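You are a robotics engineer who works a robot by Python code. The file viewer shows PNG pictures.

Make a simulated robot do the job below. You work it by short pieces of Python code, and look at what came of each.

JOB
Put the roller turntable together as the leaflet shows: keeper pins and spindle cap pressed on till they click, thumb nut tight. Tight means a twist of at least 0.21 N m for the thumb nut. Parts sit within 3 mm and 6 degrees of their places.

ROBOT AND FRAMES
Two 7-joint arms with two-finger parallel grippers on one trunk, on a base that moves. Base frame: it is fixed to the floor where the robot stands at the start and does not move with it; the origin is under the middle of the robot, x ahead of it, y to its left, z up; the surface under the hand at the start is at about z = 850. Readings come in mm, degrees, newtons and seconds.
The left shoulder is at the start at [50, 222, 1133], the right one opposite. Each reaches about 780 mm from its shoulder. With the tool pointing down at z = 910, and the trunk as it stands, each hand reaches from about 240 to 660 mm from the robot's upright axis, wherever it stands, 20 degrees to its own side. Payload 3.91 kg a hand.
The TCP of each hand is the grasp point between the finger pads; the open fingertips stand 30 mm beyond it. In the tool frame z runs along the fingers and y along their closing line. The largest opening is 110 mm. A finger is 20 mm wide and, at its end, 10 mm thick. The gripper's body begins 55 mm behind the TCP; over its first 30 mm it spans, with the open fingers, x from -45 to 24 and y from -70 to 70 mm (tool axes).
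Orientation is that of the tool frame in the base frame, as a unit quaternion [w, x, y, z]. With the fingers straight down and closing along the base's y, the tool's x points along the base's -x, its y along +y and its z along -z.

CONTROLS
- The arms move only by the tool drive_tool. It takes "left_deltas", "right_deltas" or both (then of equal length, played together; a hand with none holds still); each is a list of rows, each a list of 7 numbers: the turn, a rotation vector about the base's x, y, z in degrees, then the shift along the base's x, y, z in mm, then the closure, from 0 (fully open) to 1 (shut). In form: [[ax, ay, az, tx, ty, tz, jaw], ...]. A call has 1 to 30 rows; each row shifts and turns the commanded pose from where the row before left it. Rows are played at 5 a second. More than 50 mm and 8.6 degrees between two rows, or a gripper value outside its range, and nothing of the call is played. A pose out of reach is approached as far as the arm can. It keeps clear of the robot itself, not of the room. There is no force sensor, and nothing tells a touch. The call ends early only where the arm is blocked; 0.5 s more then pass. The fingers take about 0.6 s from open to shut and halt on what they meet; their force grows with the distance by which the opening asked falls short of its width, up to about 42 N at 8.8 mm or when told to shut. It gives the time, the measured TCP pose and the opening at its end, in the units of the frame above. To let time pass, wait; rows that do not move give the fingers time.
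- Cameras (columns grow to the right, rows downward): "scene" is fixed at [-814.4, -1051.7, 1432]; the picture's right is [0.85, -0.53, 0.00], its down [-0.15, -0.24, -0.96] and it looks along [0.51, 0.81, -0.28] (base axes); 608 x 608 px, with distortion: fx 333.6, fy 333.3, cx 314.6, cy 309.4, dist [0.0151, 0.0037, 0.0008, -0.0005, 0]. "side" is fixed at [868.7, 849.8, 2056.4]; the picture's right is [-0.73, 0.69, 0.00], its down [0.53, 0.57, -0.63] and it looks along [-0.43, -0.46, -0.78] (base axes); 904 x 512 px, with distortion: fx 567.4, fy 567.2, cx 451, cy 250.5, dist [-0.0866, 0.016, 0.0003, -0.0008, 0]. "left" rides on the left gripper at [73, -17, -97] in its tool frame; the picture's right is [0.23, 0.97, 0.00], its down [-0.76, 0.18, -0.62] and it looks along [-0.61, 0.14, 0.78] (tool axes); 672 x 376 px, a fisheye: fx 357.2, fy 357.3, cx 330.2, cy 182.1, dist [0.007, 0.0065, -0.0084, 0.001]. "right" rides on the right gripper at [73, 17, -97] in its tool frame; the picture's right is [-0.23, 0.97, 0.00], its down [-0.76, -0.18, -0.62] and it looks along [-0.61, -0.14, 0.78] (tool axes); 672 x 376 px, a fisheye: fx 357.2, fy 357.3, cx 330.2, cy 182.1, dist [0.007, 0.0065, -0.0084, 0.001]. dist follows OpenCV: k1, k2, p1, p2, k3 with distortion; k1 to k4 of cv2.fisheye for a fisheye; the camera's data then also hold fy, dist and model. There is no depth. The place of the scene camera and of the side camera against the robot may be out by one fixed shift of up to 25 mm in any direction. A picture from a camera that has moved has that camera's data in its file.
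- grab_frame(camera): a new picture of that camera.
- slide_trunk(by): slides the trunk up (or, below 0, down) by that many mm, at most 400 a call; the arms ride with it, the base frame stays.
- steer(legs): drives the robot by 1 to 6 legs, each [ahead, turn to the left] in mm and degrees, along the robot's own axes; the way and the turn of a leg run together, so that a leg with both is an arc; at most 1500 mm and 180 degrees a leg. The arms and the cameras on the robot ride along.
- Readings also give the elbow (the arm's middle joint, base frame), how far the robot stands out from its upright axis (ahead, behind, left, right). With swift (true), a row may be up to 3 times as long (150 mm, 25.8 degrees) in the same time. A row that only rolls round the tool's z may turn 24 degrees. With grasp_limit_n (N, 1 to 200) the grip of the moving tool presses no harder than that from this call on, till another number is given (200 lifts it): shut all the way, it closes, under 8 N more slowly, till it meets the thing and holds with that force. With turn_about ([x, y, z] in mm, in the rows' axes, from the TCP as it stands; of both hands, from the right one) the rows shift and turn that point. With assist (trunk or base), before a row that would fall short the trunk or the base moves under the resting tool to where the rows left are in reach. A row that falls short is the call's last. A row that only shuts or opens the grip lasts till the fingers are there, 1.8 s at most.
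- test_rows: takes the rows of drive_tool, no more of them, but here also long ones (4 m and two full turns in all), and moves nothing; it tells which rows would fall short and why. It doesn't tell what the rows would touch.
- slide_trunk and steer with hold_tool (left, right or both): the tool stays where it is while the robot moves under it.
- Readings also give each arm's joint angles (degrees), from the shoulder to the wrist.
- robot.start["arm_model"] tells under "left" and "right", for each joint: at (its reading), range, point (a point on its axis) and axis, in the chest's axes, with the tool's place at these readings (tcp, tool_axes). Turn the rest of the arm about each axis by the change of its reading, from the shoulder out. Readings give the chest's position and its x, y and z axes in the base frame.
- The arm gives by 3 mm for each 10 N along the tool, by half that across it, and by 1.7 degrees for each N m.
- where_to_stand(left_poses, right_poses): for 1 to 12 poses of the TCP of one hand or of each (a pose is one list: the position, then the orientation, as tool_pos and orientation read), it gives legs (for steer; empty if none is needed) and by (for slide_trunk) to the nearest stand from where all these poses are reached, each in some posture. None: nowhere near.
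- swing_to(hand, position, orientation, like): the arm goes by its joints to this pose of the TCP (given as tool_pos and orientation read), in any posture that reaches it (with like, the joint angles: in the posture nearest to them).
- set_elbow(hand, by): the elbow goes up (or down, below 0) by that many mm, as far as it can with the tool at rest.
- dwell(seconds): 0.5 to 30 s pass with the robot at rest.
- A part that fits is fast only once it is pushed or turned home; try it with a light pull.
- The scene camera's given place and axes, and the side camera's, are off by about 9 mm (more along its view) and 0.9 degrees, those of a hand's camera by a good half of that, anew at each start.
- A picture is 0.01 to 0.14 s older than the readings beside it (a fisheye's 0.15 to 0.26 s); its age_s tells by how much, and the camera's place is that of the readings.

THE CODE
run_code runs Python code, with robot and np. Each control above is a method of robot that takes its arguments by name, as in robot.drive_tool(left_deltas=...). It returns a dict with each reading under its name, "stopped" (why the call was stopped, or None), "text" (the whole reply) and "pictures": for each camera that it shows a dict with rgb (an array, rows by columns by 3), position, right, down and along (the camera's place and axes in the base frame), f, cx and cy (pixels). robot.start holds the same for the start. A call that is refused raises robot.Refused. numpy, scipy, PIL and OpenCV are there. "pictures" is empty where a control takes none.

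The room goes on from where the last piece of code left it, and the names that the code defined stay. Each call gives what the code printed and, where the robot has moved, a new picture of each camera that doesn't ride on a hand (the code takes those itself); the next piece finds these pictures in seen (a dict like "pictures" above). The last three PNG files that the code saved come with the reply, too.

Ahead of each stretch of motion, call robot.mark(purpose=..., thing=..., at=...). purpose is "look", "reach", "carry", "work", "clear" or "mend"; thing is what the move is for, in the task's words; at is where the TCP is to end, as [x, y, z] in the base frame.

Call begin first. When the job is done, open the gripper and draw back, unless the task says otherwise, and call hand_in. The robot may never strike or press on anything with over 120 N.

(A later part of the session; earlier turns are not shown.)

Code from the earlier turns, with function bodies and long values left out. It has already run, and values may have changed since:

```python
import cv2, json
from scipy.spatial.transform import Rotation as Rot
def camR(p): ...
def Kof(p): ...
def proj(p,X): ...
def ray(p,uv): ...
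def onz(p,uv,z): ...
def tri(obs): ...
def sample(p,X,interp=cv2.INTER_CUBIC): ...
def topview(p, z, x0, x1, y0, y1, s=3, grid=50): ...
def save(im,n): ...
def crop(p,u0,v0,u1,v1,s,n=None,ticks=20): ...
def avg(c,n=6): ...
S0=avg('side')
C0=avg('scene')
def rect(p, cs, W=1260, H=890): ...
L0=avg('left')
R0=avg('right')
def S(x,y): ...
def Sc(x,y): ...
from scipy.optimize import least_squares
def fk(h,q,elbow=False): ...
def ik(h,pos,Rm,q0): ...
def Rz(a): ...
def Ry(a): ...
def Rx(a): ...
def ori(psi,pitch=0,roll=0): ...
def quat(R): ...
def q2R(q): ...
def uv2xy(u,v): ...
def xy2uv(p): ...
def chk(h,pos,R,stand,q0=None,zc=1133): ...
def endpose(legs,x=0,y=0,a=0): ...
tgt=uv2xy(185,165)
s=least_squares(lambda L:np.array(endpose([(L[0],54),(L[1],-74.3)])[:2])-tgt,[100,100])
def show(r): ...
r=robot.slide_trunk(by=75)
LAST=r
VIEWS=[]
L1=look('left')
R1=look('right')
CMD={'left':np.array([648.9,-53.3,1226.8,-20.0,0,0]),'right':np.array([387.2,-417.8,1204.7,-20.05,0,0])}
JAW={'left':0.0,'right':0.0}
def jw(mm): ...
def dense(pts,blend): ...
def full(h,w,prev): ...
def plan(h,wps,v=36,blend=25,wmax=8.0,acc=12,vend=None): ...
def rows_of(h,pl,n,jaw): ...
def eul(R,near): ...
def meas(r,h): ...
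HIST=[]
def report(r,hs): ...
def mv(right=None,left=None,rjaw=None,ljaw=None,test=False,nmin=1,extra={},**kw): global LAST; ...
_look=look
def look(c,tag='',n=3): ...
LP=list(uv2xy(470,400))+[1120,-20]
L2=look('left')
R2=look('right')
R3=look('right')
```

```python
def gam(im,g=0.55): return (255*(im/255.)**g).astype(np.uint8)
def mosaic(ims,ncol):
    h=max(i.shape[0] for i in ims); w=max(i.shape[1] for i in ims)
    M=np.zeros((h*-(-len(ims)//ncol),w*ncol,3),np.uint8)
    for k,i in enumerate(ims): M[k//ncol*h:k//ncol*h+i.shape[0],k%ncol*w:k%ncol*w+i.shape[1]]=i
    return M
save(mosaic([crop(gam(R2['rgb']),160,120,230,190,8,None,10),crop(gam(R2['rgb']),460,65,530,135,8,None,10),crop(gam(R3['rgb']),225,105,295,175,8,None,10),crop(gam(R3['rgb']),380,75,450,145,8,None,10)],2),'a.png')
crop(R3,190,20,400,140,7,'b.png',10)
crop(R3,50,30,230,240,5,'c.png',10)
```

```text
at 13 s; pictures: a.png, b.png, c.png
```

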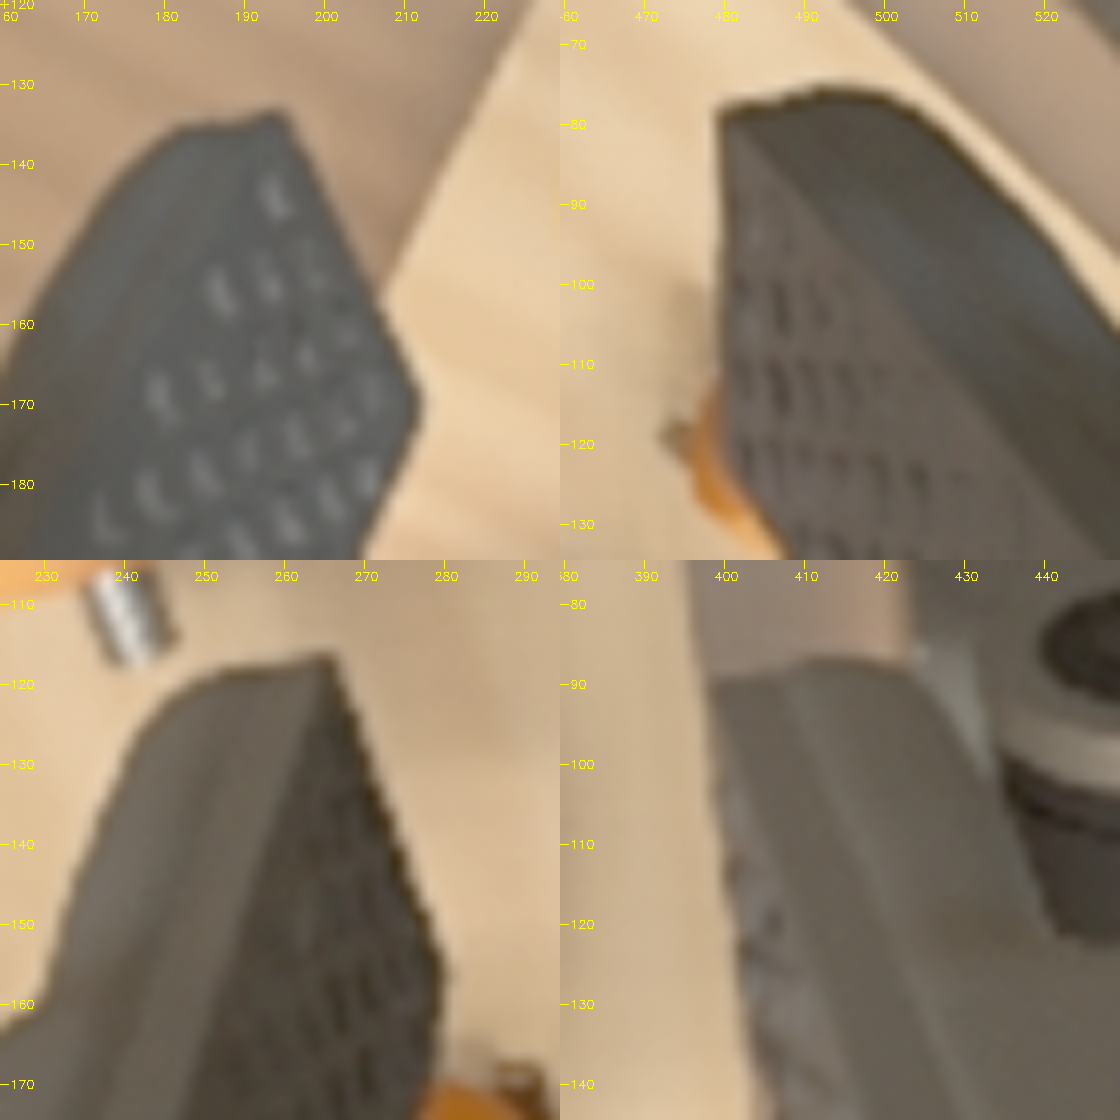

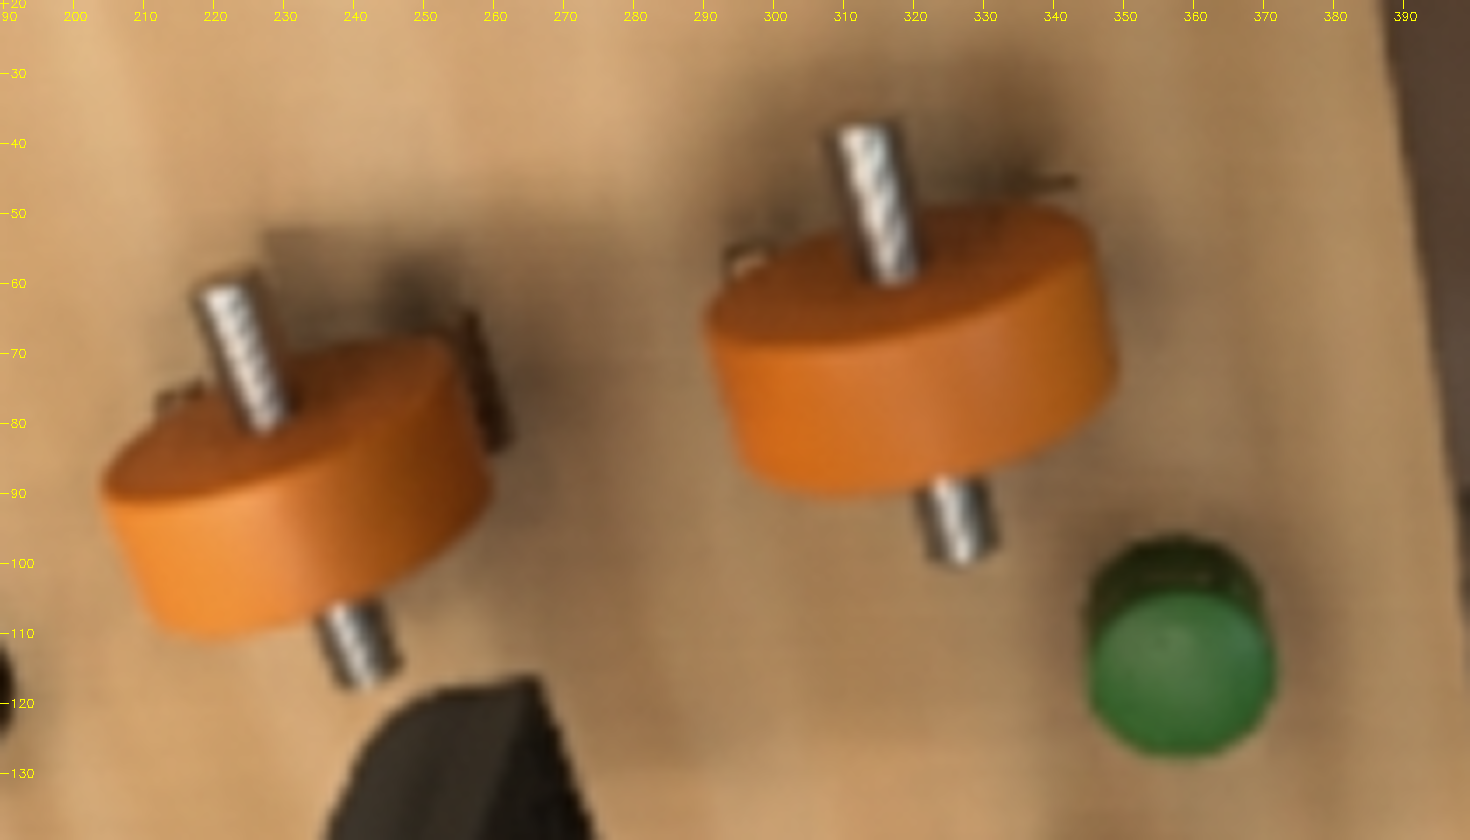

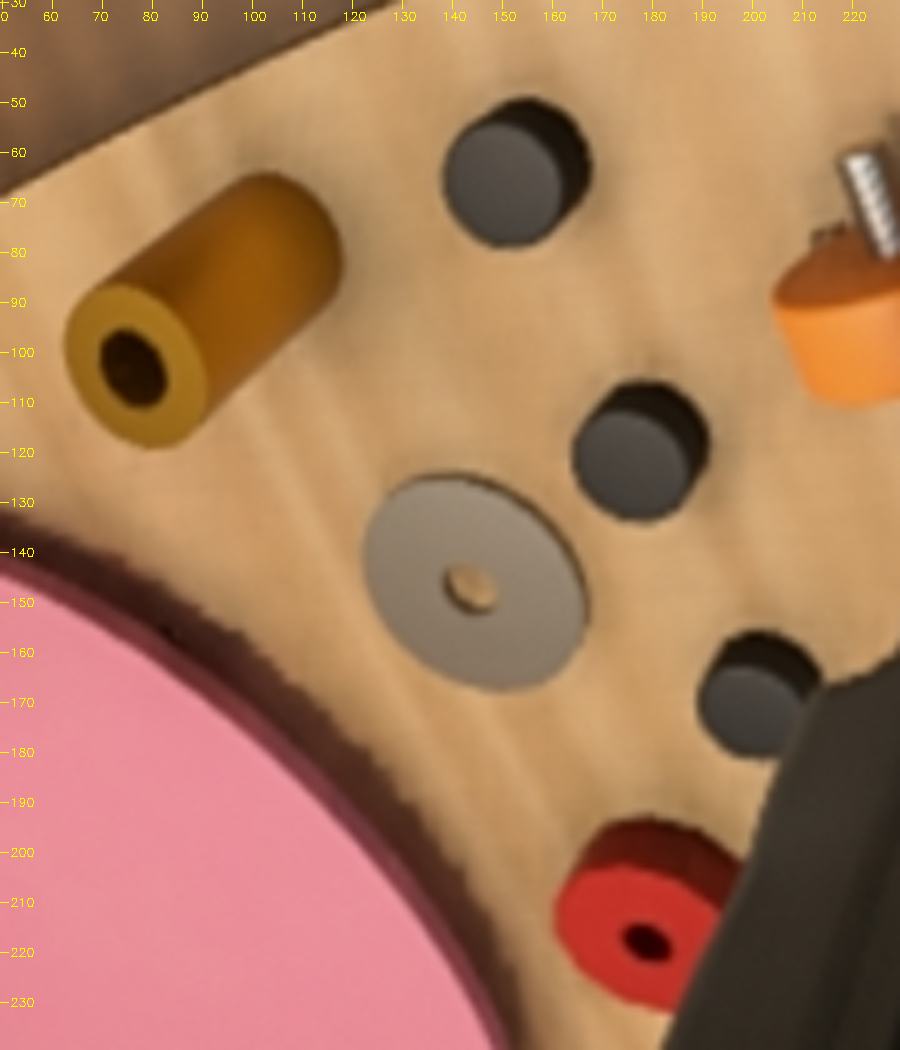

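```python
from scipy.ndimage import map_coordinates, gaussian_filter1d
import time
def nomcam(h):
    s=1 if h=='right' else -1
    al=np.array([-73,-17*s,97.])/np.linalg.norm([73,17,97]); al=np.array([-0.608,-0.1405*s,0.7815]); al/=np.linalg.norm(al)
    rt=np.cross([0,0,1.],al); rt/=np.linalg.norm(rt); rt*=np.sign(rt[1])
    return np.array([73,17*s,-97.]),np.array([rt,np.cross(al,rt),al]).T
def rv2R(v): return cv2.Rodrigues(np.radians(np.array(v,float)))[0]
PAR={'he_right':np.zeros(6),'he_left':np.zeros(6),'fing':np.array([10.,30,0])}
PRI={'he_right':(np.zeros(6),np.array([4,4,4,.6,.6,.6])),'he_left':(np.zeros(6),np.array([4,4,4,.6,.6,.6])),'fing':(np.array([10.,30,0]),np.array([1,.3,.5]))}
NOM={h:nomcam(h) for h in ('left','right')}
def reg(p,sp=0.8,sr=0.15):
    if 'id' not in p: p['id']=len(VIEWS); VIEWS.append(p)
    k='v%d'%p['id']; PAR[k]=np.zeros(6)
    PRI[k]=(np.zeros(6),np.array([sp]*3+[sr]*3) if p['model']=='fisheye' else np.array([15]*3+[.9]*3))
    if p['model']=='fisheye':
        p['R0']=ori(*p['cmd'][3:]); p['open']=p.get('last',robot.start)[p['cam']+'_grip_width']
    else: p['R0']=camR(p)
    p['f32']=p['rgb'].astype(np.float32)
    return p
def toolpose(p,T=None):
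    T=T or PAR; d=T['v%d'%p['id']]
    return p['cmd'][:3]+d[:3], rv2R(d[3:])@p['R0']
def campose(p,T=None,tool=False):
    T=T or PAR; d=T['v%d'%p['id']]
    if p['model']!='fisheye': return p['position']+d[:3], rv2R(d[3:])@p['R0']
    c,Rc=NOM[p['cam']]; he=T['he_'+p['cam']]; c=c+he[:3]; Rc=rv2R(he[3:])@Rc
    if tool: return c,Rc
    t,R=toolpose(p,T); return t+R@c,R@Rc
def cam(p,T=None,tool=False):
    c,R=campose(p,T,tool); q=dict(p); q.update(position=c,right=R[:,0],down=R[:,1],along=R[:,2]); return q
for p in (L0,R0,L1,R1,L2,R2,R3): reg(p)
S0['cam']='side'; C0['cam']='scene'; reg(S0); reg(C0)
def addp(k,v,s=None):
    PAR[k]=np.array(v,float)
    PRI[k]=(np.array(v,float),np.ones(len(v))*(50 if s is None else np.array(s,float)))
class Rec(dict):
    def __init__(s,d): super().__init__(d); s.used=set()
    def __getitem__(s,k): s.used.add(k); return super().__getitem__(k)
def solve(terms,free=None,it=6,verbose=False):
    # terms: list of functions T->residuals(in sigmas)
    deps=[]
    for f in terms:
        r=Rec(PAR); f(r); deps.append(sorted(k for k in r.used if free is None or k in free))
    keys=sorted(set(sum(deps,[]))); off={}; n=0
    for k in keys: off[k]=n; n+=len(PAR[k])
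    for i in range(it):
        H=np.zeros((n,n)); g=np.zeros(n)
        for k in keys:
            m,s=PRI[k]; ix=np.arange(off[k],off[k]+len(m)); H[ix,ix]+=1/s**2; g[ix]+=(PAR[k]-m)/s**2
        for f,dk in zip(terms,deps):
            if not dk: continue
            r0=f(PAR); w=1/(1+(r0/getattr(f,'c',2.0))**2); J=[]; ix=[]
            for k in dk:
                for j in range(len(PAR[k])):
                    if PRI[k][1][j]<2e-4: continue
                    PAR[k][j]+=1e-3; J.append((f(PAR)-r0)/1e-3); PAR[k][j]-=1e-3; ix.append(off[k]+j)
            if not J: continue
            J=np.array(J); H[np.ix_(ix,ix)]+=(J*w)@J.T; g[ix]+=(J*w)@r0
        dx=-np.linalg.solve(H,g)
        for k in keys: PAR[k]=PAR[k]+dx[off[k]:off[k]+len(PAR[k])]
        if np.abs(dx).max()<0.01: break
    sd=np.sqrt(np.diag(np.linalg.inv(H)))
    return {k:sd[off[k]:off[k]+len(PAR[k])] for k in keys}
def ptterm(p,fn,uv,sig=0.7,tool=False,nm=''):
    if isinstance(fn,str): nm=fn; fn=(lambda T,k=fn:T[k][:3])
    f=lambda T:(proj(cam(p,T,tool),fn(T))-np.array(uv))/sig
    f.c=4; f.nm=(p['id'],nm); f.sig=sig; return f
def fpt(p,sx,sy): return lambda T:np.array([sx*T['fing'][0],sy*(p['open']/2+T['fing'][2]),T['fing'][1]])
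PT=[]
for p,sx,sy,uv in [(R2,1,-1,(195.5,132.8)),(R2,-1,-1,(212.8,170.3)),(R2,1,1,(479,77.5)),(R2,-1,1,(479.5,121)),(R3,1,-1,(266.2,115.8)),(R3,-1,-1,(280.3,156.5)),(R3,1,1,(398,90))]:
    PT.append(ptterm(p,fpt(p,sx,sy),uv,0.6,True,'f'))
obs={'nutT':[(R0,(445,157.5)),(R1,(449.5,54.7)),(R2,(355.5,182.5)),(R3,(179,218)),(L0,(55,39.7)),(S0,S(1024,371))],
 'slvT':[(R0,(348,161.5)),(R1,(359,82)),(R2,(242,147)),(R3,(76.5,103)),(S0,S(965,217))],
 'swT':[(R0,(394.5,148)),(R1,(401,61.5)),(R2,(302.3,151.3)),(R3,(144,147)),(S0,S(1004,316))],
 'wwT':[(R0,(501,171)),(R1,(510.7,53.7)),(R2,(412.5,219)),(L0,(102.5,70.5)),(S0,S(1038,476))],
 'capT':[(R0,(434.7,27.5)),(R2,(404.3,29.7)),(R3,(358.3,116))],
 'spT':[(L0,(210,177)),(R1,(654.5,69.7)),(L2,(55,139)),(S0,S(1068,630)),(C0,Sc(897,265))],
 'h186':[(L0,(211.7,80)),(S0,S(1219,574)),(L2,(36.5,50))],
 'h126':[(L0,(289,123.5)),(S0,S(1261,696)),(L2,(102.5,56.5))],
 'h66':[(L0,(288,191)),(S0,S(1125,820)),(L1,(382.5,7.5))],
 'h6':[(L0,(228,215)),(L1,(324,61.5))],
 'bc':[(R0,(569,42.5)),(S0,S(1364,428)),(C0,Sc(705,620))]}
for k,o in obs.items():
    addp(k,tri(o)[0])
    for p,uv in o: PT.append(ptterm(p,k,uv))
sd=solve(PT,it=15)
np.set_printoptions(precision=2,suppress=True,linewidth=170)
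for k in sd: print(k,PAR[k],sd[k])
print([(f.nm,np.round(f(PAR)*f.sig,1).tolist()) for f in PT if np.abs(f(PAR)*f.sig).max()>0.8])
```

```text
bc [ 395.39 -168.47  869.  ] [1.59 2.27 2.63]
capT [ 359.95 -332.48  880.93] [1.04 1.46 3.52]
fing [ 9.54 29.97  1.09] [0.12 0.3  0.23]
h126 [561.23  -9.76 920.59] [1.99 2.55 2.32]
h186 [529.22 -98.18 917.35] [1.95 2.38 2.5 ]
h6 [712.27 -67.53 922.29] [3.14 2.65 3.54]
h66 [653.67   4.7  920.77] [2.53 2.72 2.69]
he_left [ 0.99  1.1  -2.93  0.27  0.08 -0.39] [2.9  2.95 2.51 0.36 0.41 0.27]
he_right [-7.27 -3.5   8.35  0.44 -0.06 -0.25] [0.65 0.6  0.69 0.2  0.23 0.14]
nutT [ 518.08 -331.96  880.06] [1.9  1.27 2.33]
slvT [ 483.93 -444.12  902.56] [2.09 0.9  2.6 ]
spT [620.22 -82.39 961.15] [1.92 2.25 1.76]
swT [ 499.9  -389.9   869.12] [2.09 1.01 2.76]
v0 [-0.2   0.1  -0.01 -0.01  0.04 -0.01] [0.73 0.71 0.76 0.13 0.14 0.14]
v1 [ 0.12  0.04  0.02  0.   -0.01 -0.01] [0.68 0.65 0.73 0.13 0.13 0.13]
v2 [-0.07  0.09 -0.05  0.01  0.01  0.01] [0.76 0.73 0.8  0.14 0.14 0.15]
v3 [ 0.01  0.43 -0.02  0.08  0.    0.03] [0.72 0.71 0.76 0.13 0.13 0.13]
v4 [ 0.2  -0.2   0.18 -0.03 -0.04  0.02] [0.74 0.77 0.77 0.14 0.15 0.14]
v5 [ 0.76 -1.01  0.16 -0.13 -0.09 -0.08] [0.62 0.61 0.69 0.13 0.13 0.13]
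v6 [-0.87  0.55 -0.27  0.03  0.06  0.06] [0.67 0.65 0.74 0.15 0.14 0.14]
v7 [ 9.33  1.69  6.    0.1  -0.57  0.2 ] [10.63  8.62 12.3   0.39  0.55  0.32]
v8 [ 1.23 -0.18 -1.13 -0.13  0.2  -0.08] [13.37 13.25 13.1   0.69  0.56  0.44]
wwT [ 554.62 -256.27  880.04] [1.97 1.66 2.19]
[((7, 'h186'), [0.1, -0.8])]
at 13 s; pictures: none, as the robot has not moved
```

```python
def basis(ax):
    ax=ax/np.linalg.norm(ax); e=np.cross(ax,[0,0,1.]) if abs(ax[2])<.9 else np.cross([0,1.,0],ax); e/=np.linalg.norm(e); return ax,e,np.cross(ax,e)
def cyl_edges(geo,c0,parts='fbs',step=1.5):
    # geo(T)->(A,B,r); returns T->(X,Xtan); f: cap facing camera, b: far rim, s: sides, o: only outer half of the facing cap
    A,B,r=geo(PAR); ax,e1,e2=basis(B-A); L=np.linalg.norm(B-A)
    d=c0-A; rho=np.hypot(d@e1,d@e2); a0=np.arctan2(d@e2,d@e1); da=np.arccos(min(1,r/max(rho,1e-6)))
    n=int(np.clip(2*np.pi*r/step,16,120)); an=np.linspace(0,2*np.pi,n,endpoint=False); rel=np.abs((an-a0+np.pi)%(2*np.pi)-np.pi)
    h=d@ax; S_=[]
    for s,facing in ((0,h<0),(1,h>L)):
        if facing:
            if 'f' in parts: S_+=[(s,a,0) for a in an]
            elif 'o' in parts: S_+=[(s,a,0) for a in an[rel>da]]
        elif 'b' in parts: S_+=[(s,a,0) for a in an[rel<da-.1]]
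    if 's' in parts and L>3:
        for s in np.linspace(0,1,int(np.clip(L/step,3,25))+2)[1:-1]: S_+=[(s,a0+da,1),(s,a0-da,1)]
    S_=np.array(S_).reshape(-1,3)
    def F(T):
        A,B,r=geo(T); ax,e1,e2=basis(B-A); c,s=np.cos(S_[:,1:2]),np.sin(S_[:,1:2])
        X=A+(B-A)*S_[:,:1]+r*(c*e1+s*e2); t=np.where(S_[:,2:]>0,ax,-s*e1+c*e2); return X,t
    return F
def seg_edges(geo,step=1.5,trim=0.8):
    Ss=np.array(geo(PAR)); I=[];U=[]
    for i,(a,b) in enumerate(Ss):
        L=np.linalg.norm(b-a); u=np.linspace(trim/L,1-trim/L,int(np.clip(L/step,2,30))); I+=[i]*len(u); U+=list(u)
    I=np.array(I);U=np.array(U)[:,None]
    def F(T):
        Ss=np.array(geo(T)); a,b=Ss[I,0],Ss[I,1]; return a+(b-a)*U,(b-a)/np.linalg.norm(b-a,axis=1,keepdims=True)
    return F
def handmask(p):
    if p['model']!='fisheye': return np.zeros(p['rgb'].shape[:2],bool)
    q=cam(p,tool=True); m=np.zeros((376,672),np.uint8); o=p['open']/2
    for sy in (-1,1):
        for z0,z1,th in ((-60,5,17),(5,31,12)):
            X=np.array([[x,sy*y,z] for x in (-10.5,10.5) for y in (o,o+th) for z in (z0,z1)])
            cv2.fillConvexPoly(m,cv2.convexHull(np.round(proj(q,X)).astype(np.int32)),1)
    body=[(0,376),(60,270),(150,268),(260,272),(420,254),(600,205),(640,195),(672,225),(672,376)] if p['cam']=='right' else [(0,376),(0,255),(60,180),(110,185),(160,215),(290,238),(470,265),(570,268),(620,376)]
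    cv2.fillPoly(m,[np.array(body,np.int32)],1)
    return cv2.dilate(m,np.ones((7,7),np.uint8))>0
def edgeterm(p,F,w=2.5,sig=0.5,tool=False,thr=5,nm='',mask=True,chan=None,keep=None,neff=14):
    q=cam(p,tool=tool); X,t=F(PAR)
    if len(X)==0: return None
    uv=proj(q,X); d=proj(q,X+.05*t)-uv; d/=np.linalg.norm(d,axis=1,keepdims=True)+1e-12; nr=np.c_[-d[:,1],d[:,0]]
    Hh,Ww=p['rgb'].shape[:2]; ok=(uv[:,0]>4)&(uv[:,0]<Ww-5)&(uv[:,1]>4)&(uv[:,1]<Hh-5)&(((X-q['position'])@q['along'])>10)
    if mask:
        if 'mask' not in p: p['mask']=handmask(p)
        ok[ok]=~p['mask'][np.round(uv[ok,1]).astype(int),np.round(uv[ok,0]).astype(int)]
    if keep is not None: ok&=keep(X,uv)
    if ok.sum()<4: return None
    s=np.arange(-w-2,w+2.01,.25); G=(uv[:,None,:]+nr[:,None,:]*s[None,:,None]).astype(np.float32)
    G=np.clip(G,-5,2000)
    prof=cv2.remap(p['f32'],G[...,0],G[...,1],cv2.INTER_CUBIC)
    if chan is not None: prof=chan(prof)[...,None]
    g=np.linalg.norm(gaussian_filter1d(prof,2.5,axis=1,order=1),axis=2)*4
    lm=np.zeros_like(g,bool); lm[:,1:-1]=(g[:,1:-1]>=g[:,:-2])&(g[:,1:-1]>g[:,2:]); lm&=np.abs(s)<=w
    sc=np.where(lm,g*np.exp(-.5*(s/w)**2),0); i=np.clip(sc.argmax(1),1,len(s)-2); ar=np.arange(len(i))
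    ok&=sc.max(1)>thr
    if ok.sum()<4: return None
    a,b,c=g[ar,i-1],g[ar,i],g[ar,i+1]; o=s[i]+.25*np.clip(.5*(a-c)/(a-2*b+c-1e-9),-1,1)
    E=(uv+nr*o[:,None])[ok]; nr=nr[ok]; k=sig*np.sqrt(max(1,ok.sum()/neff))
    f=lambda T:((proj(cam(p,T,tool),F(T)[0][ok])-E)*nr).sum(1)/k
    f.c=0.6/k; f.sig=k; f.nm=(p['id'],nm); f.E=E; f.F=F; f.ok=ok; f.p=p; f.tool=tool; return f
def overlay(p,terms,box=None,s=4,n=None,g=1.0,extra=None):
    u0,v0,u1,v1=box or (0,0,p['rgb'].shape[1],p['rgb'].shape[0]); u0=max(u0,0); v0=max(v0,0); im=crop(gam(p['rgb'],g),u0,v0,u1,v1,s,None,10 if s>3 else 50)
    def dot(uv,c):
        for u,v in uv: cv2.circle(im,(int((u-u0+.5)*s),int((v-v0+.5)*s)),1,c,-1)
    for f in terms:
        if getattr(f,'p',None) is p: dot(f.E,(255,0,255)); dot(proj(cam(p,tool=f.tool),f.F(PAR)[0][f.ok]),(0,255,0))
    if extra is not None: dot(extra,(255,255,0))
    if n: save(im,n)
    return im
def stats(terms):
    D={}
    for f in terms: D.setdefault(f.nm[0],[]).append(f(PAR)*f.sig)
    print({k:(len(np.concatenate(v)),round(float(np.median(np.abs(np.concatenate(v)))),2)) for k,v in D.items()})
ZZ=np.array([0,0,1.])
def vc(k,dk,ir=0,ih=1): return lambda T:(T[k][:3]-ZZ*T[dk][ih],T[k][:3],T[dk][ir])
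def disc(k,dk,ir): return lambda T:(T[k][:3]-ZZ*.01,T[k][:3],T[dk][ir])
def rollgeo(k,axle=False,side=0):
    def g(T):
        c=T[k][:3]; a=np.radians(T[k][3]); ax=np.array([np.cos(a),np.sin(a),0]); d=T['rolD']
        if not axle: return c-ax*d[1],c+ax*d[1],d[0]
        return c+side*ax*(d[1]+.01),c+side*ax*d[3],d[2]
    return g
addp('rolD',[15,6,2.5,18],3); addp('pinD',[7.5,7],3); addp('slvD',[9,35,4.3],5); addp('nutD',[15,11,3.5],3); addp('swD',[17,1.5,4.3],3); addp('wwD',[16,3,4.3],3); addp('capD',[7.5,12],3)
pu=[(271,95.5),(310,118),(346.7,138.5),(380.7,157.7),(411.5,175.5),(439,192)]
for i,uv in enumerate(pu): addp('pin%d'%i,onz(cam(R2),uv,875.5))
ru=[(358.5,21.7),(323.7,71.7),(433,73.5),(396.5,116),(456,156)]
for i,uv in zip([0,1,2,3,5],ru): addp('rol%d'%i,np.r_[onz(cam(R2),uv,884),69.5],[50,50,50,5])
addp('rol4',np.r_[onz(cam(R0),(530,67),884),69.5],[50,50,50,5])
def board_terms(p,w,skip=()):
    c0=campose(p)[0]; out=[]
    def add(nm,geo,parts,**k):
        if nm not in skip: out.append(edgeterm(p,cyl_edges(geo,c0,parts),w,nm=nm,**k))
    for i in range(6):
        add('pin%d'%i,vc('pin%d'%i,'pinD'),'obs')
        add('rol%d'%i,rollgeo('rol%d'%i),'obs',chan=lambda a:(a[...,0]-a[...,2]*1.0)/(a.sum(-1)+20)*400)
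    add('slvT',vc('slvT','slvD'),'fbs'); add('slvT',disc('slvT','slvD',2),'f')
    add('nutT',vc('nutT','nutD'),'fbs'); add('nutT',disc('nutT','nutD',2),'f')
    add('swT',disc('swT','swD',0),'f'); add('wwT',disc('wwT','wwD',0),'f'); add('capT',vc('capT','capD'),'obs')
    return [f for f in out if f]
def finger_terms(p,w=2,sides=(-1,1),zmin=0):
    def geo(T):
        a,z,e=T['fing']; out=[]
        for sy in sides:
            y=sy*(p['open']/2+e); out+=[[(a,y,z),(-a,y,z)],[(-a,y,z),(-a,y,zmin)]]
        return out
    f=edgeterm(p,seg_edges(geo,1.0,1.5),w,tool=True,mask=False,nm='fing',neff=25); return [f] if f else []
for w in (4,3,2,1.5):
    ET=sum([board_terms(p,w) for p in (R0,R1,R2,R3)],[])+sum([finger_terms(p,w) for p in (R0,R2,R3)],[])
    sd=solve(PT+ET,it=3); stats(ET)
for k in sd:
    if k[0]!='h' or k[1]=='e': print(k,PAR[k],sd[k])
overlay(R3,ET,(40,20,460,290),3.5,'a.png'); overlay(R2,ET,(170,0,540,240),4,'b.png');
```

```text
{1: (997, 0.21), 3: (634, 0.14), 5: (1100, 0.19), 6: (819, 0.21)}
{1: (1025, 0.19), 3: (681, 0.14), 5: (1144, 0.18), 6: (830, 0.16)}
{1: (1022, 0.19), 3: (685, 0.14), 5: (1139, 0.17), 6: (828, 0.15)}
{1: (1015, 0.18), 3: (686, 0.14), 5: (1126, 0.17), 6: (815, 0.16)}
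bc [ 395.04 -169.77  869.42] [1.32 1.85 2.38]
capD [ 7.91 10.16] [0.1  0.65]
capT [ 360.15 -332.69  881.06] [0.67 0.7  1.67]
fing [ 9.62 29.97  0.86] [0.07 0.3  0.08]
he_left [ 0.91  0.16 -2.58  0.36  0.09 -0.35] [2.83 2.82 2.4  0.33 0.4  0.27]
he_right [-7.47 -2.87  8.58  0.65  0.   -0.14] [0.29 0.29 0.4  0.09 0.13 0.08]
nutD [15.64 11.29  3.9 ] [0.12 0.34 0.09]
nutT [ 517.33 -332.77  880.96] [1.17 0.76 1.57]
pin0 [ 444.14 -427.83  877.46] [1.01 0.57 1.73]
pin1 [ 458.22 -390.46  877.49] [1.01 0.6  1.64]
pin2 [ 472.37 -353.05  877.39] [1.04 0.68 1.61]
pin3 [ 486.7  -315.48  876.96] [1.18 0.82 1.85]
pin4 [ 500.67 -277.93  876.88] [1.25 0.99 1.92]
pin5 [ 514.83 -240.58  877.18] [1.33 1.19 1.99]
pinD [8.33 7.7 ] [0.06 0.26]
rol0 [ 361.52 -370.25  886.01   69.08] [0.67 0.57 1.65 0.6 ]
rol1 [ 408.44 -387.86  885.61   69.54] [0.81 0.55 1.57 0.6 ]
rol2 [ 388.24 -300.    884.82   69.33] [0.73 0.81 1.57 1.  ]
rol3 [ 435.15 -317.51  884.8    71.52] [0.9  0.77 1.62 1.09]
rol4 [ 414.91 -229.43  884.04   69.64] [0.89 1.24 1.75 1.78]
rol5 [ 462.29 -246.52  883.22   70.12] [1.21 1.32 1.95 1.74]
rolD [14.29  5.63  2.5  18.  ] [0.09 0.07 3.   3.  ]
slvD [10.89 34.32  5.02] [0.09 0.43 0.07]
slvT [ 483.38 -444.33  903.75] [1.1  0.6  1.48]
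spT [619.82 -84.   961.07] [1.49 1.67 1.51]
swD [17.89  1.5   4.3 ] [0.12 3.   3.  ]
swT [ 498.51 -390.61  871.54] [1.18 0.64 1.67]
v0 [-0.3   0.09 -0.06 -0.01  0.05 -0.02] [0.73 0.71 0.76 0.13 0.14 0.14]
v1 [-0.06 -0.07  0.17  0.08 -0.06  0.02] [0.55 0.54 0.57 0.1  0.11 0.08]
v2 [-0.04  0.06 -0.04  0.01  0.01  0.01] [0.76 0.73 0.8  0.14 0.14 0.15]
v3 [-0.05  0.55  0.05  0.15 -0.03 -0.02] [0.64 0.63 0.65 0.11 0.12 0.09]
v4 [ 0.26 -0.23  0.21 -0.04 -0.04  0.03] [0.74 0.77 0.77 0.14 0.15 0.14]
v5 [ 0.91 -1.13  0.   -0.13 -0.05 -0.04] [0.49 0.5  0.48 0.1  0.11 0.08]
v6 [-0.78  0.74 -0.32 -0.04  0.12  0.06] [0.52 0.51 0.66 0.12 0.13 0.09]
v7 [10.42  1.29  4.36  0.01 -0.56  0.11] [10.48  8.19 12.11  0.37  0.55  0.3 ]
v8 [ 1.59 -0.09 -0.97 -0.13  0.22 -0.11] [13.35 13.24 13.09  0.69  0.56  0.44]
wwD [16.21  3.    4.3 ] [0.15 3.   3.  ]
wwT [ 553.89 -257.44  880.91] [1.32 1.05 1.64]
at 13 s; pictures: a.png, b.png
```

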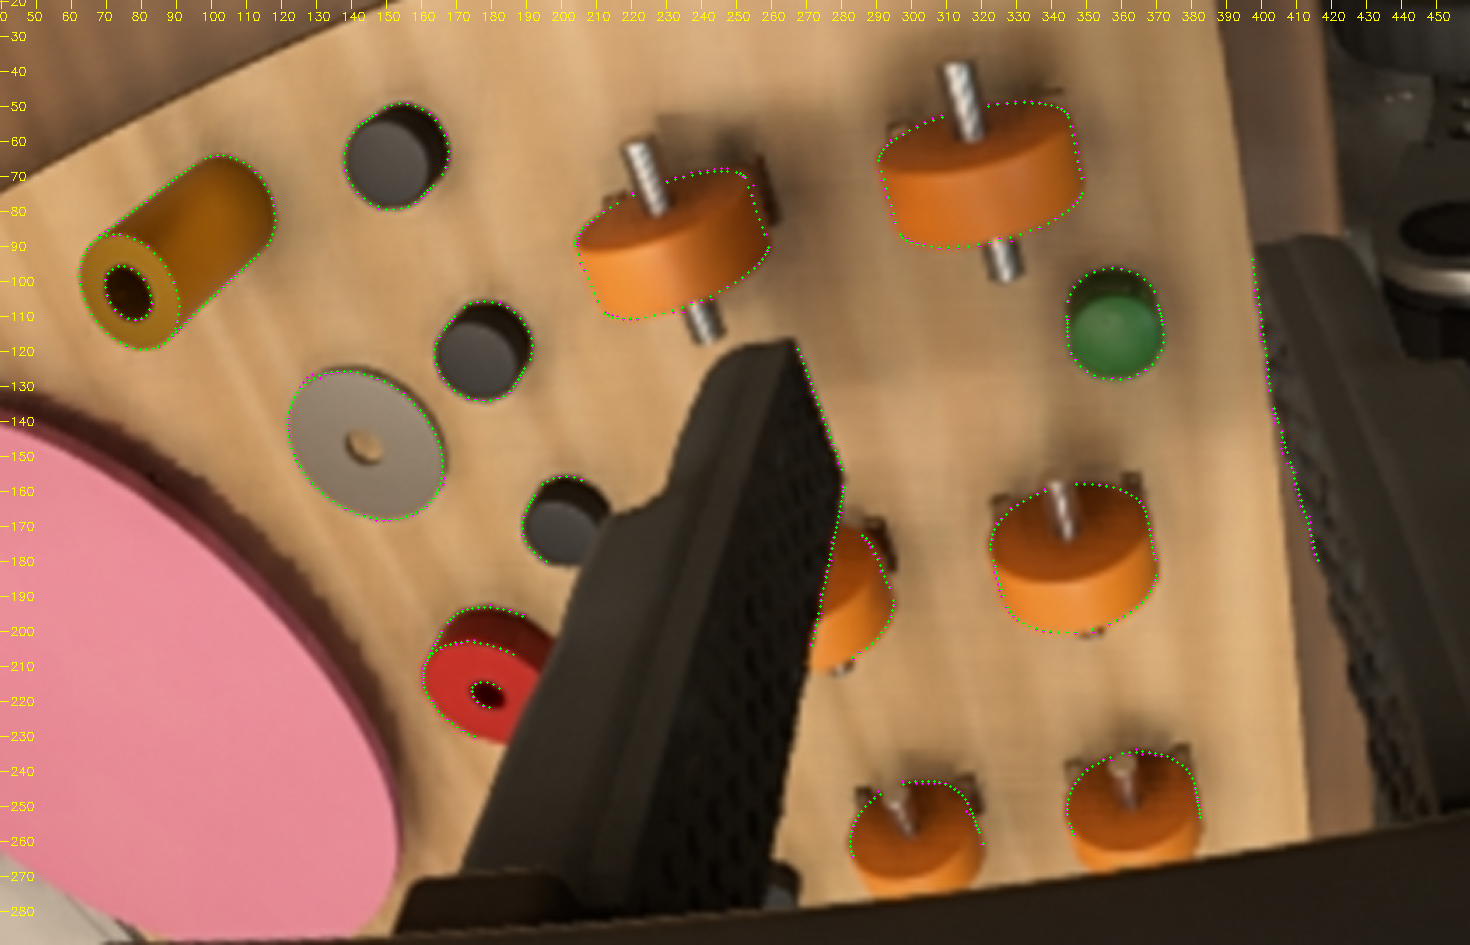

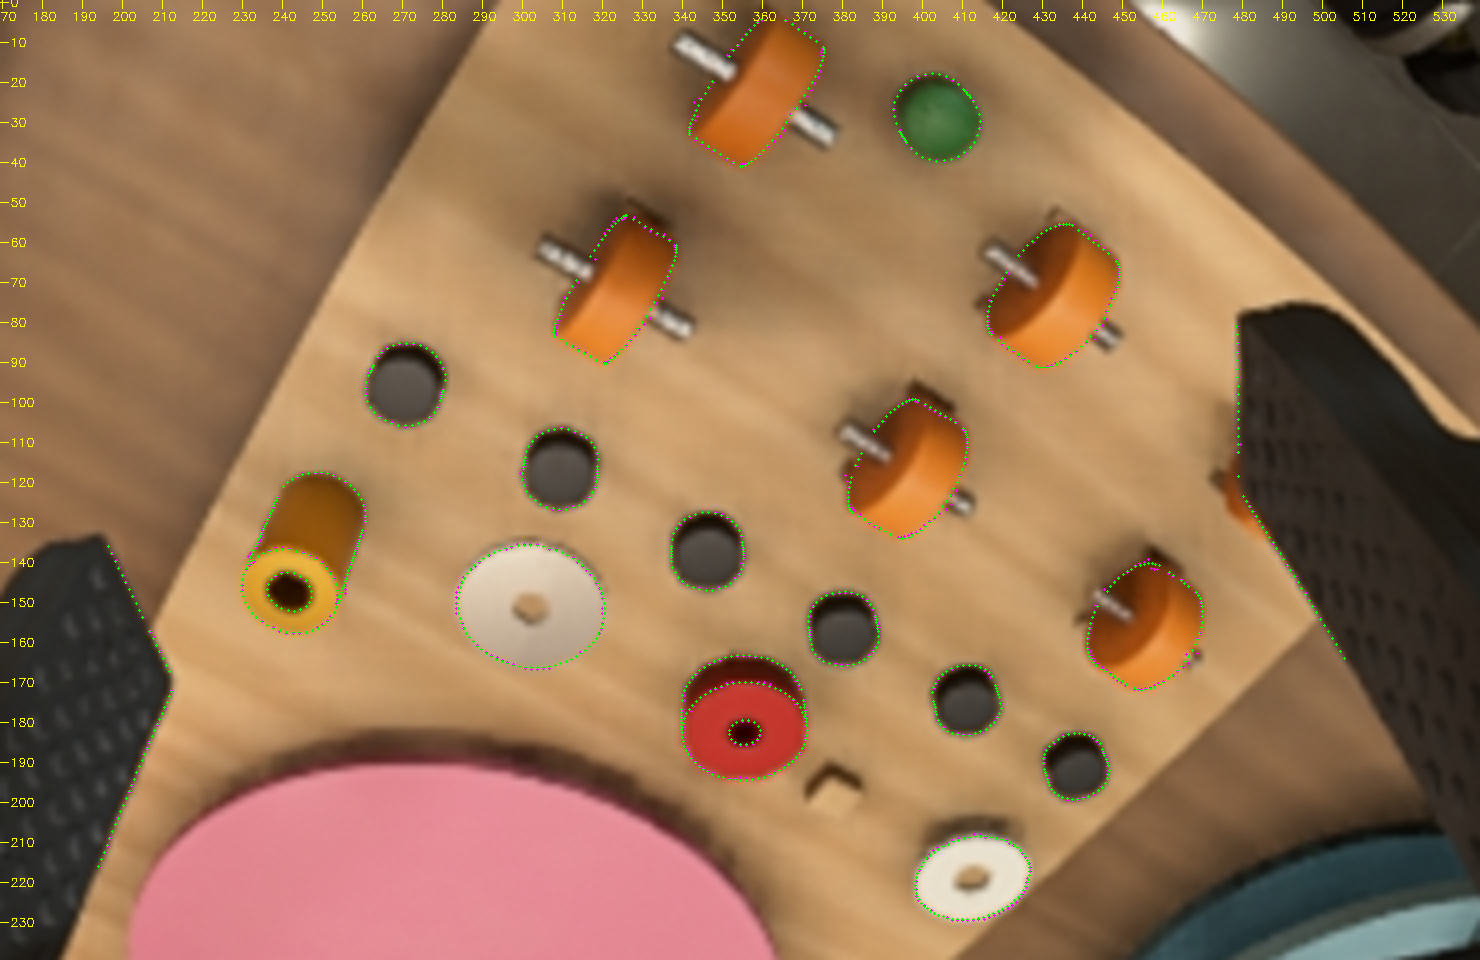

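```python
def reg2(p):
    reg(p); h=p['cam']; k='v%d'%p['id']
    e1=np.array(p['last'][h+'_tool_pos'])-p['cmd'][:3]; e2=p['position']-p['R0']@NOM[h][0]-p['cmd'][:3]
    r1=Rot.from_matrix(q2R(p['last'][h+'_orientation'])@p['R0'].T).as_rotvec(degrees=True)
    r2=Rot.from_matrix(camR(p)@NOM[h][1].T@p['R0'].T).as_rotvec(degrees=True)
    p['e']=(e1,e2,r1,r2); m=np.r_[(e1+e2)*.3,(r1+r2)*.3]
    PRI[k]=(m,np.array([.55]*3+[.11]*3)); PAR[k]=m.copy(); return p
for p in (R1,R2,R3,L1,L2):
    old=PAR['v%d'%p['id']].copy(); reg2(p); PAR['v%d'%p['id']]=old; print(p['id'],p['e'],old)
def snap(c='right',tag=''): return reg2(look(c,tag))
sd=solve(PT+ET,it=3); print(PAR['rol0'],PAR['he_right'],PAR['v6'])
c=PAR['rol0'][:3]-np.r_[PAR['v6'][:2]*.5,0]
mv(right=[[c[0],c[1],935,69.4],[c[0],c[1],910,69.4]],v=25,acc=9,blend=12)
R4=snap()
for w in (3,2):
    E4=board_terms(R4,w)+finger_terms(R4,w); sd=solve(PT+ET+E4,it=3)
stats(E4); t,R=toolpose(R4); print('roller in tool',R.T@(PAR['rol0'][:3]-t),PAR['v%d'%R4['id']],R4['e'],PAR['rol0'],PAR['he_right'],PAR['rolD'])
overlay(R4,E4,(130,0,520,290),3.5,'a.png');
```

```text
3 (array([ 0. , -0.1, -0.8]), array([ 0.95, -1.2 ,  0.6 ]), array([ 0.07, -0.25,  0.01]), array([ 0.1 , -0.01, -0.14])) [-0.05  0.55  0.05  0.15 -0.03 -0.02]
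5 (array([ 1.2, -1.5, -0.6]), array([ 2.04, -1.66,  0.1 ]), array([-0.25,  0.06, -0.04]), array([-0.32,  0.21, -0.05])) [ 0.91 -1.13  0.   -0.13 -0.05 -0.04]
6 (array([-1.8,  0.3, -1.8]), array([-1.06, -1.22, -2.9 ]), array([ 0.07, -0.09,  0.05]), array([ 0.  ,  0.08, -0.06])) [-0.78  0.74 -0.32 -0.04  0.12  0.06]
2 (array([-0.6, -0.8,  0.1]), array([ 0.71, -1.79,  0.  ]), array([0.  , 0.  , 0.08]), array([-0.06,  0.02,  0.16])) [-0.04  0.06 -0.04  0.01  0.01  0.01]
4 (array([0.12, 0.2 , 0.7 ]), array([-1.87, -0.79, -1.2 ]), array([-0.11,  0.02, -0.04]), array([-0.08,  0.03,  0.1 ])) [ 0.26 -0.23  0.21 -0.04 -0.04  0.03]
[ 361.68 -370.6   883.93   69.1 ] [-7.58 -2.91  8.47  0.64  0.07 -0.16] [-0.92  0.13 -1.41 -0.01  0.06  0.04]
right t 14.2 cmd [362.1, -370.7, 910.0, 69.4, 0.0, 0.0] err [-1.9, 0.1, -0.4] [0.09, 0.07, -0.02] w 47.7 q [19, 95, -46, 124, 78, -65, -55] chest [227.4, 94.0, 1206.8] 
{9: (484, 0.26)}
roller in tool [-0.05  0.4  27.86] [-0.17 -0.19  0.65  0.07  0.03 -0.06] (array([-1.94,  0.07, -0.4 ]), array([ 0.05, -1.58,  0.6 ]), array([ 0.09,  0.07, -0.02]), array([ 0.03,  0.09, -0.07])) [ 361.6  -370.64  882.79   69.1 ] [-7.72 -2.88  8.49  0.64  0.12 -0.15] [14.45  5.64  2.5  18.  ]
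at 14 s; pictures: scene, side, a.png
```

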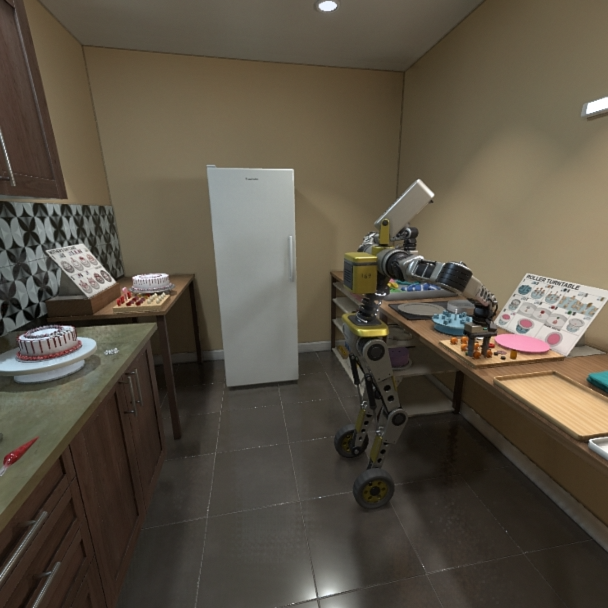

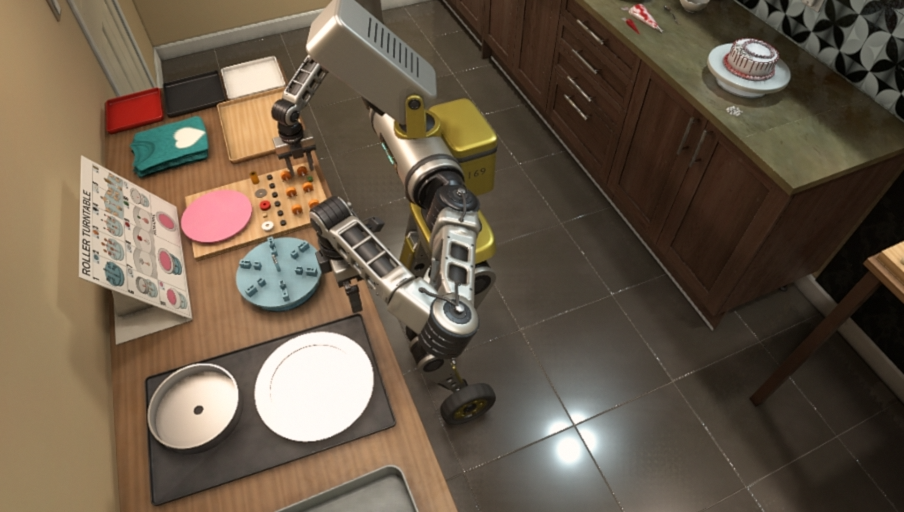

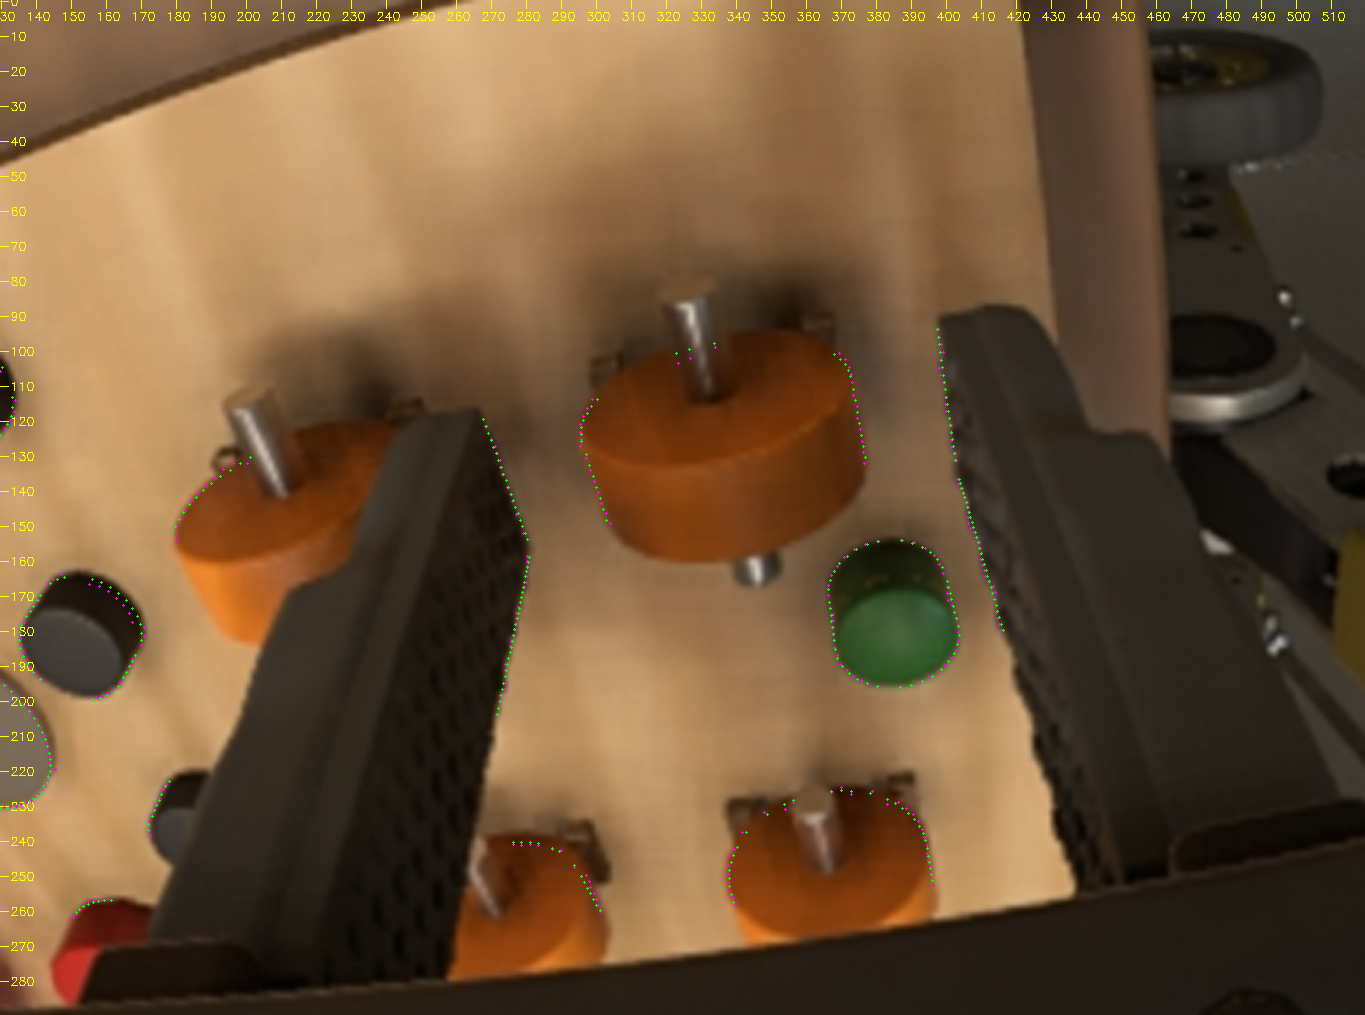

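```python
mv(right=[[362.0,-370.5,906.3]],rjaw=[(0,jw(48)),(0.6,1.0)],nmin=3,extra=dict(grasp_limit_n=25))
print(LAST['right_grip_width'])
R5=snap()
F=cyl_edges(rollgeo('rol0'),campose(R4)[0],'fbs')
overlay(R4,E4,(270,60,420,200),6,'a.png',extra=proj(cam(R4),F(PAR)[0]));
crop(R5,270,60,420,200,6,'b.png',10);
```

```text
right t 15.8 cmd [362.0, -370.5, 906.3, 69.4, 0.0, 0.0] err [-0.8, -0.1, -0.4] [-0.07, 0.09, 0.08] w 28.7 q [19, 94, -46, 124, 77, -65, -55] chest [227.4, 94.0, 1206.8] 
28.7
at 16 s; pictures: scene, side, a.png, b.png
```

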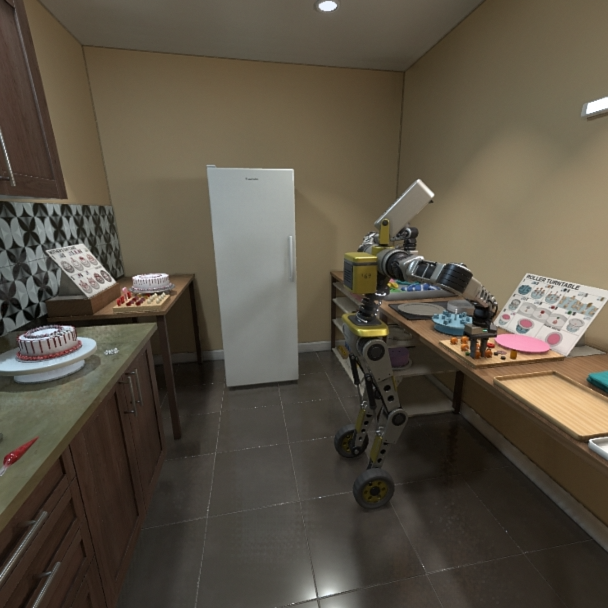

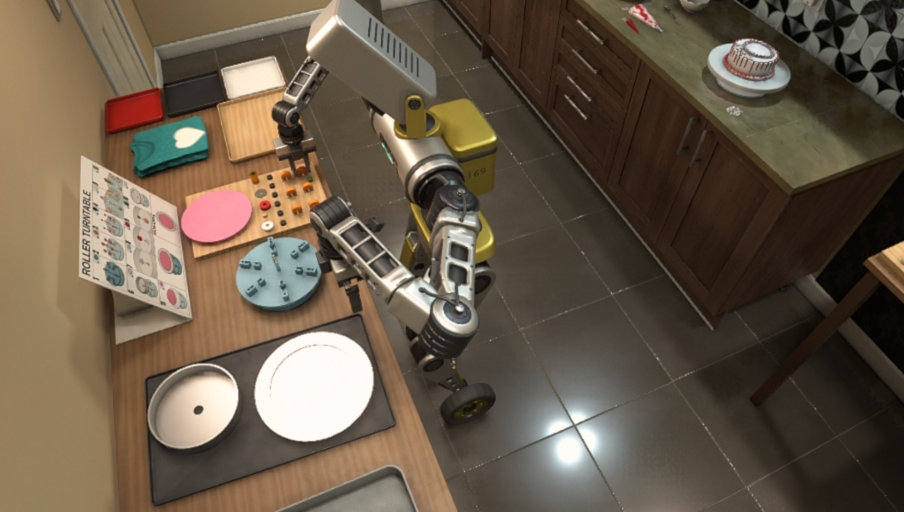

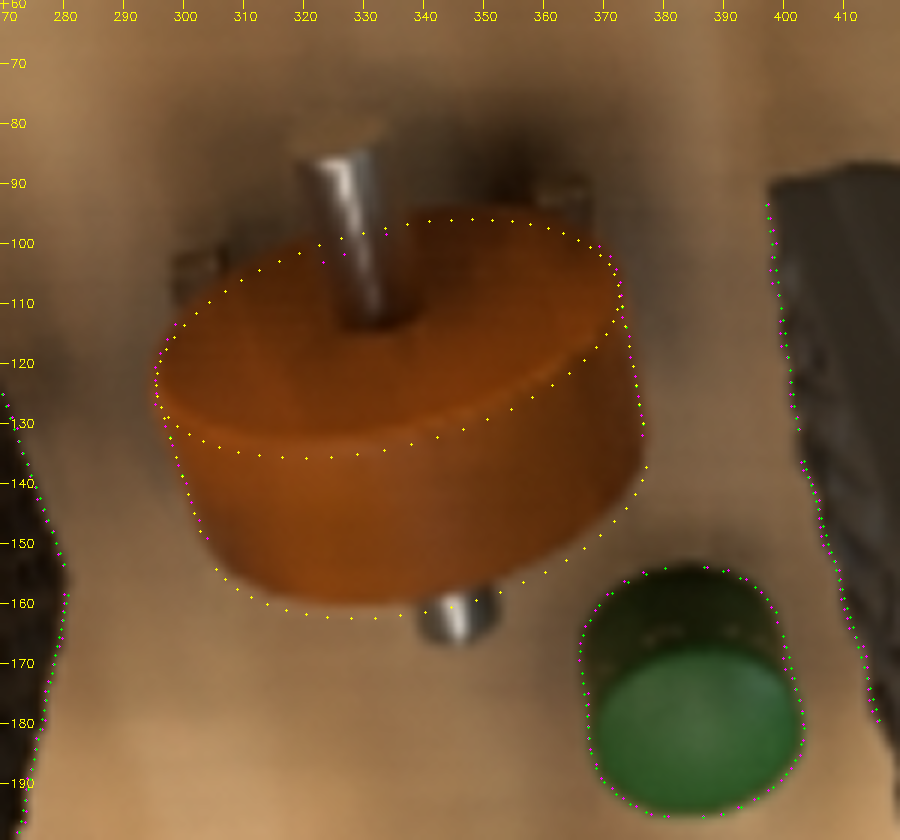

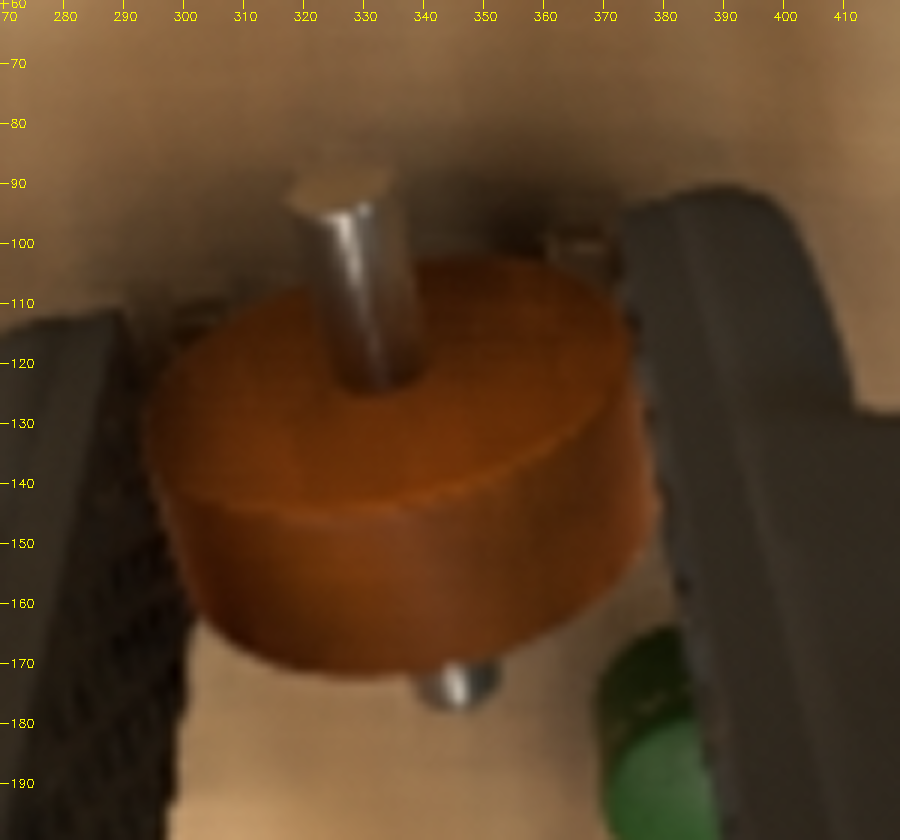

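```python
robot.mark(purpose='carry',thing='first roller',at=[594,-150,942])
w=[[362,-370.5,975],[560,-190,1040,69]]
mv(right=w+[[594,-150,985,69]],test=True)
mv(right=w,blend=45)
R6=snap()
mv(right=[[594,-150,985,69]],v=25,acc=10)
R7=snap()
crop(R6,0,0,672,300,2.2,'a.png',20); crop(R7,100,0,572,290,3.2,'b.png',20);
```

```text
15 rows: every row is in reach
right t 18.8 cmd [560.0, -190.0, 1040.0, 69.0, 0.0, 0.0] err [-0.7, 0.4, -1.3] [0.12, 0.22, -0.03] w 28.9 q [78, 41, -71, 110, 85, -102, -21] chest [227.3, 93.6, 1208.8] 
right t 20.4 cmd [594.0, -150.0, 985.0, 69.0, 0.0, 0.0] err [-0.2, 0.9, -0.2] [0.12, 0.22, -0.03] w 28.9 q [75, 31, -77, 102, 78, -96, -20] chest [227.0, 92.5, 1205.6]
at 20 s; pictures: scene, side, a.png, b.png
```

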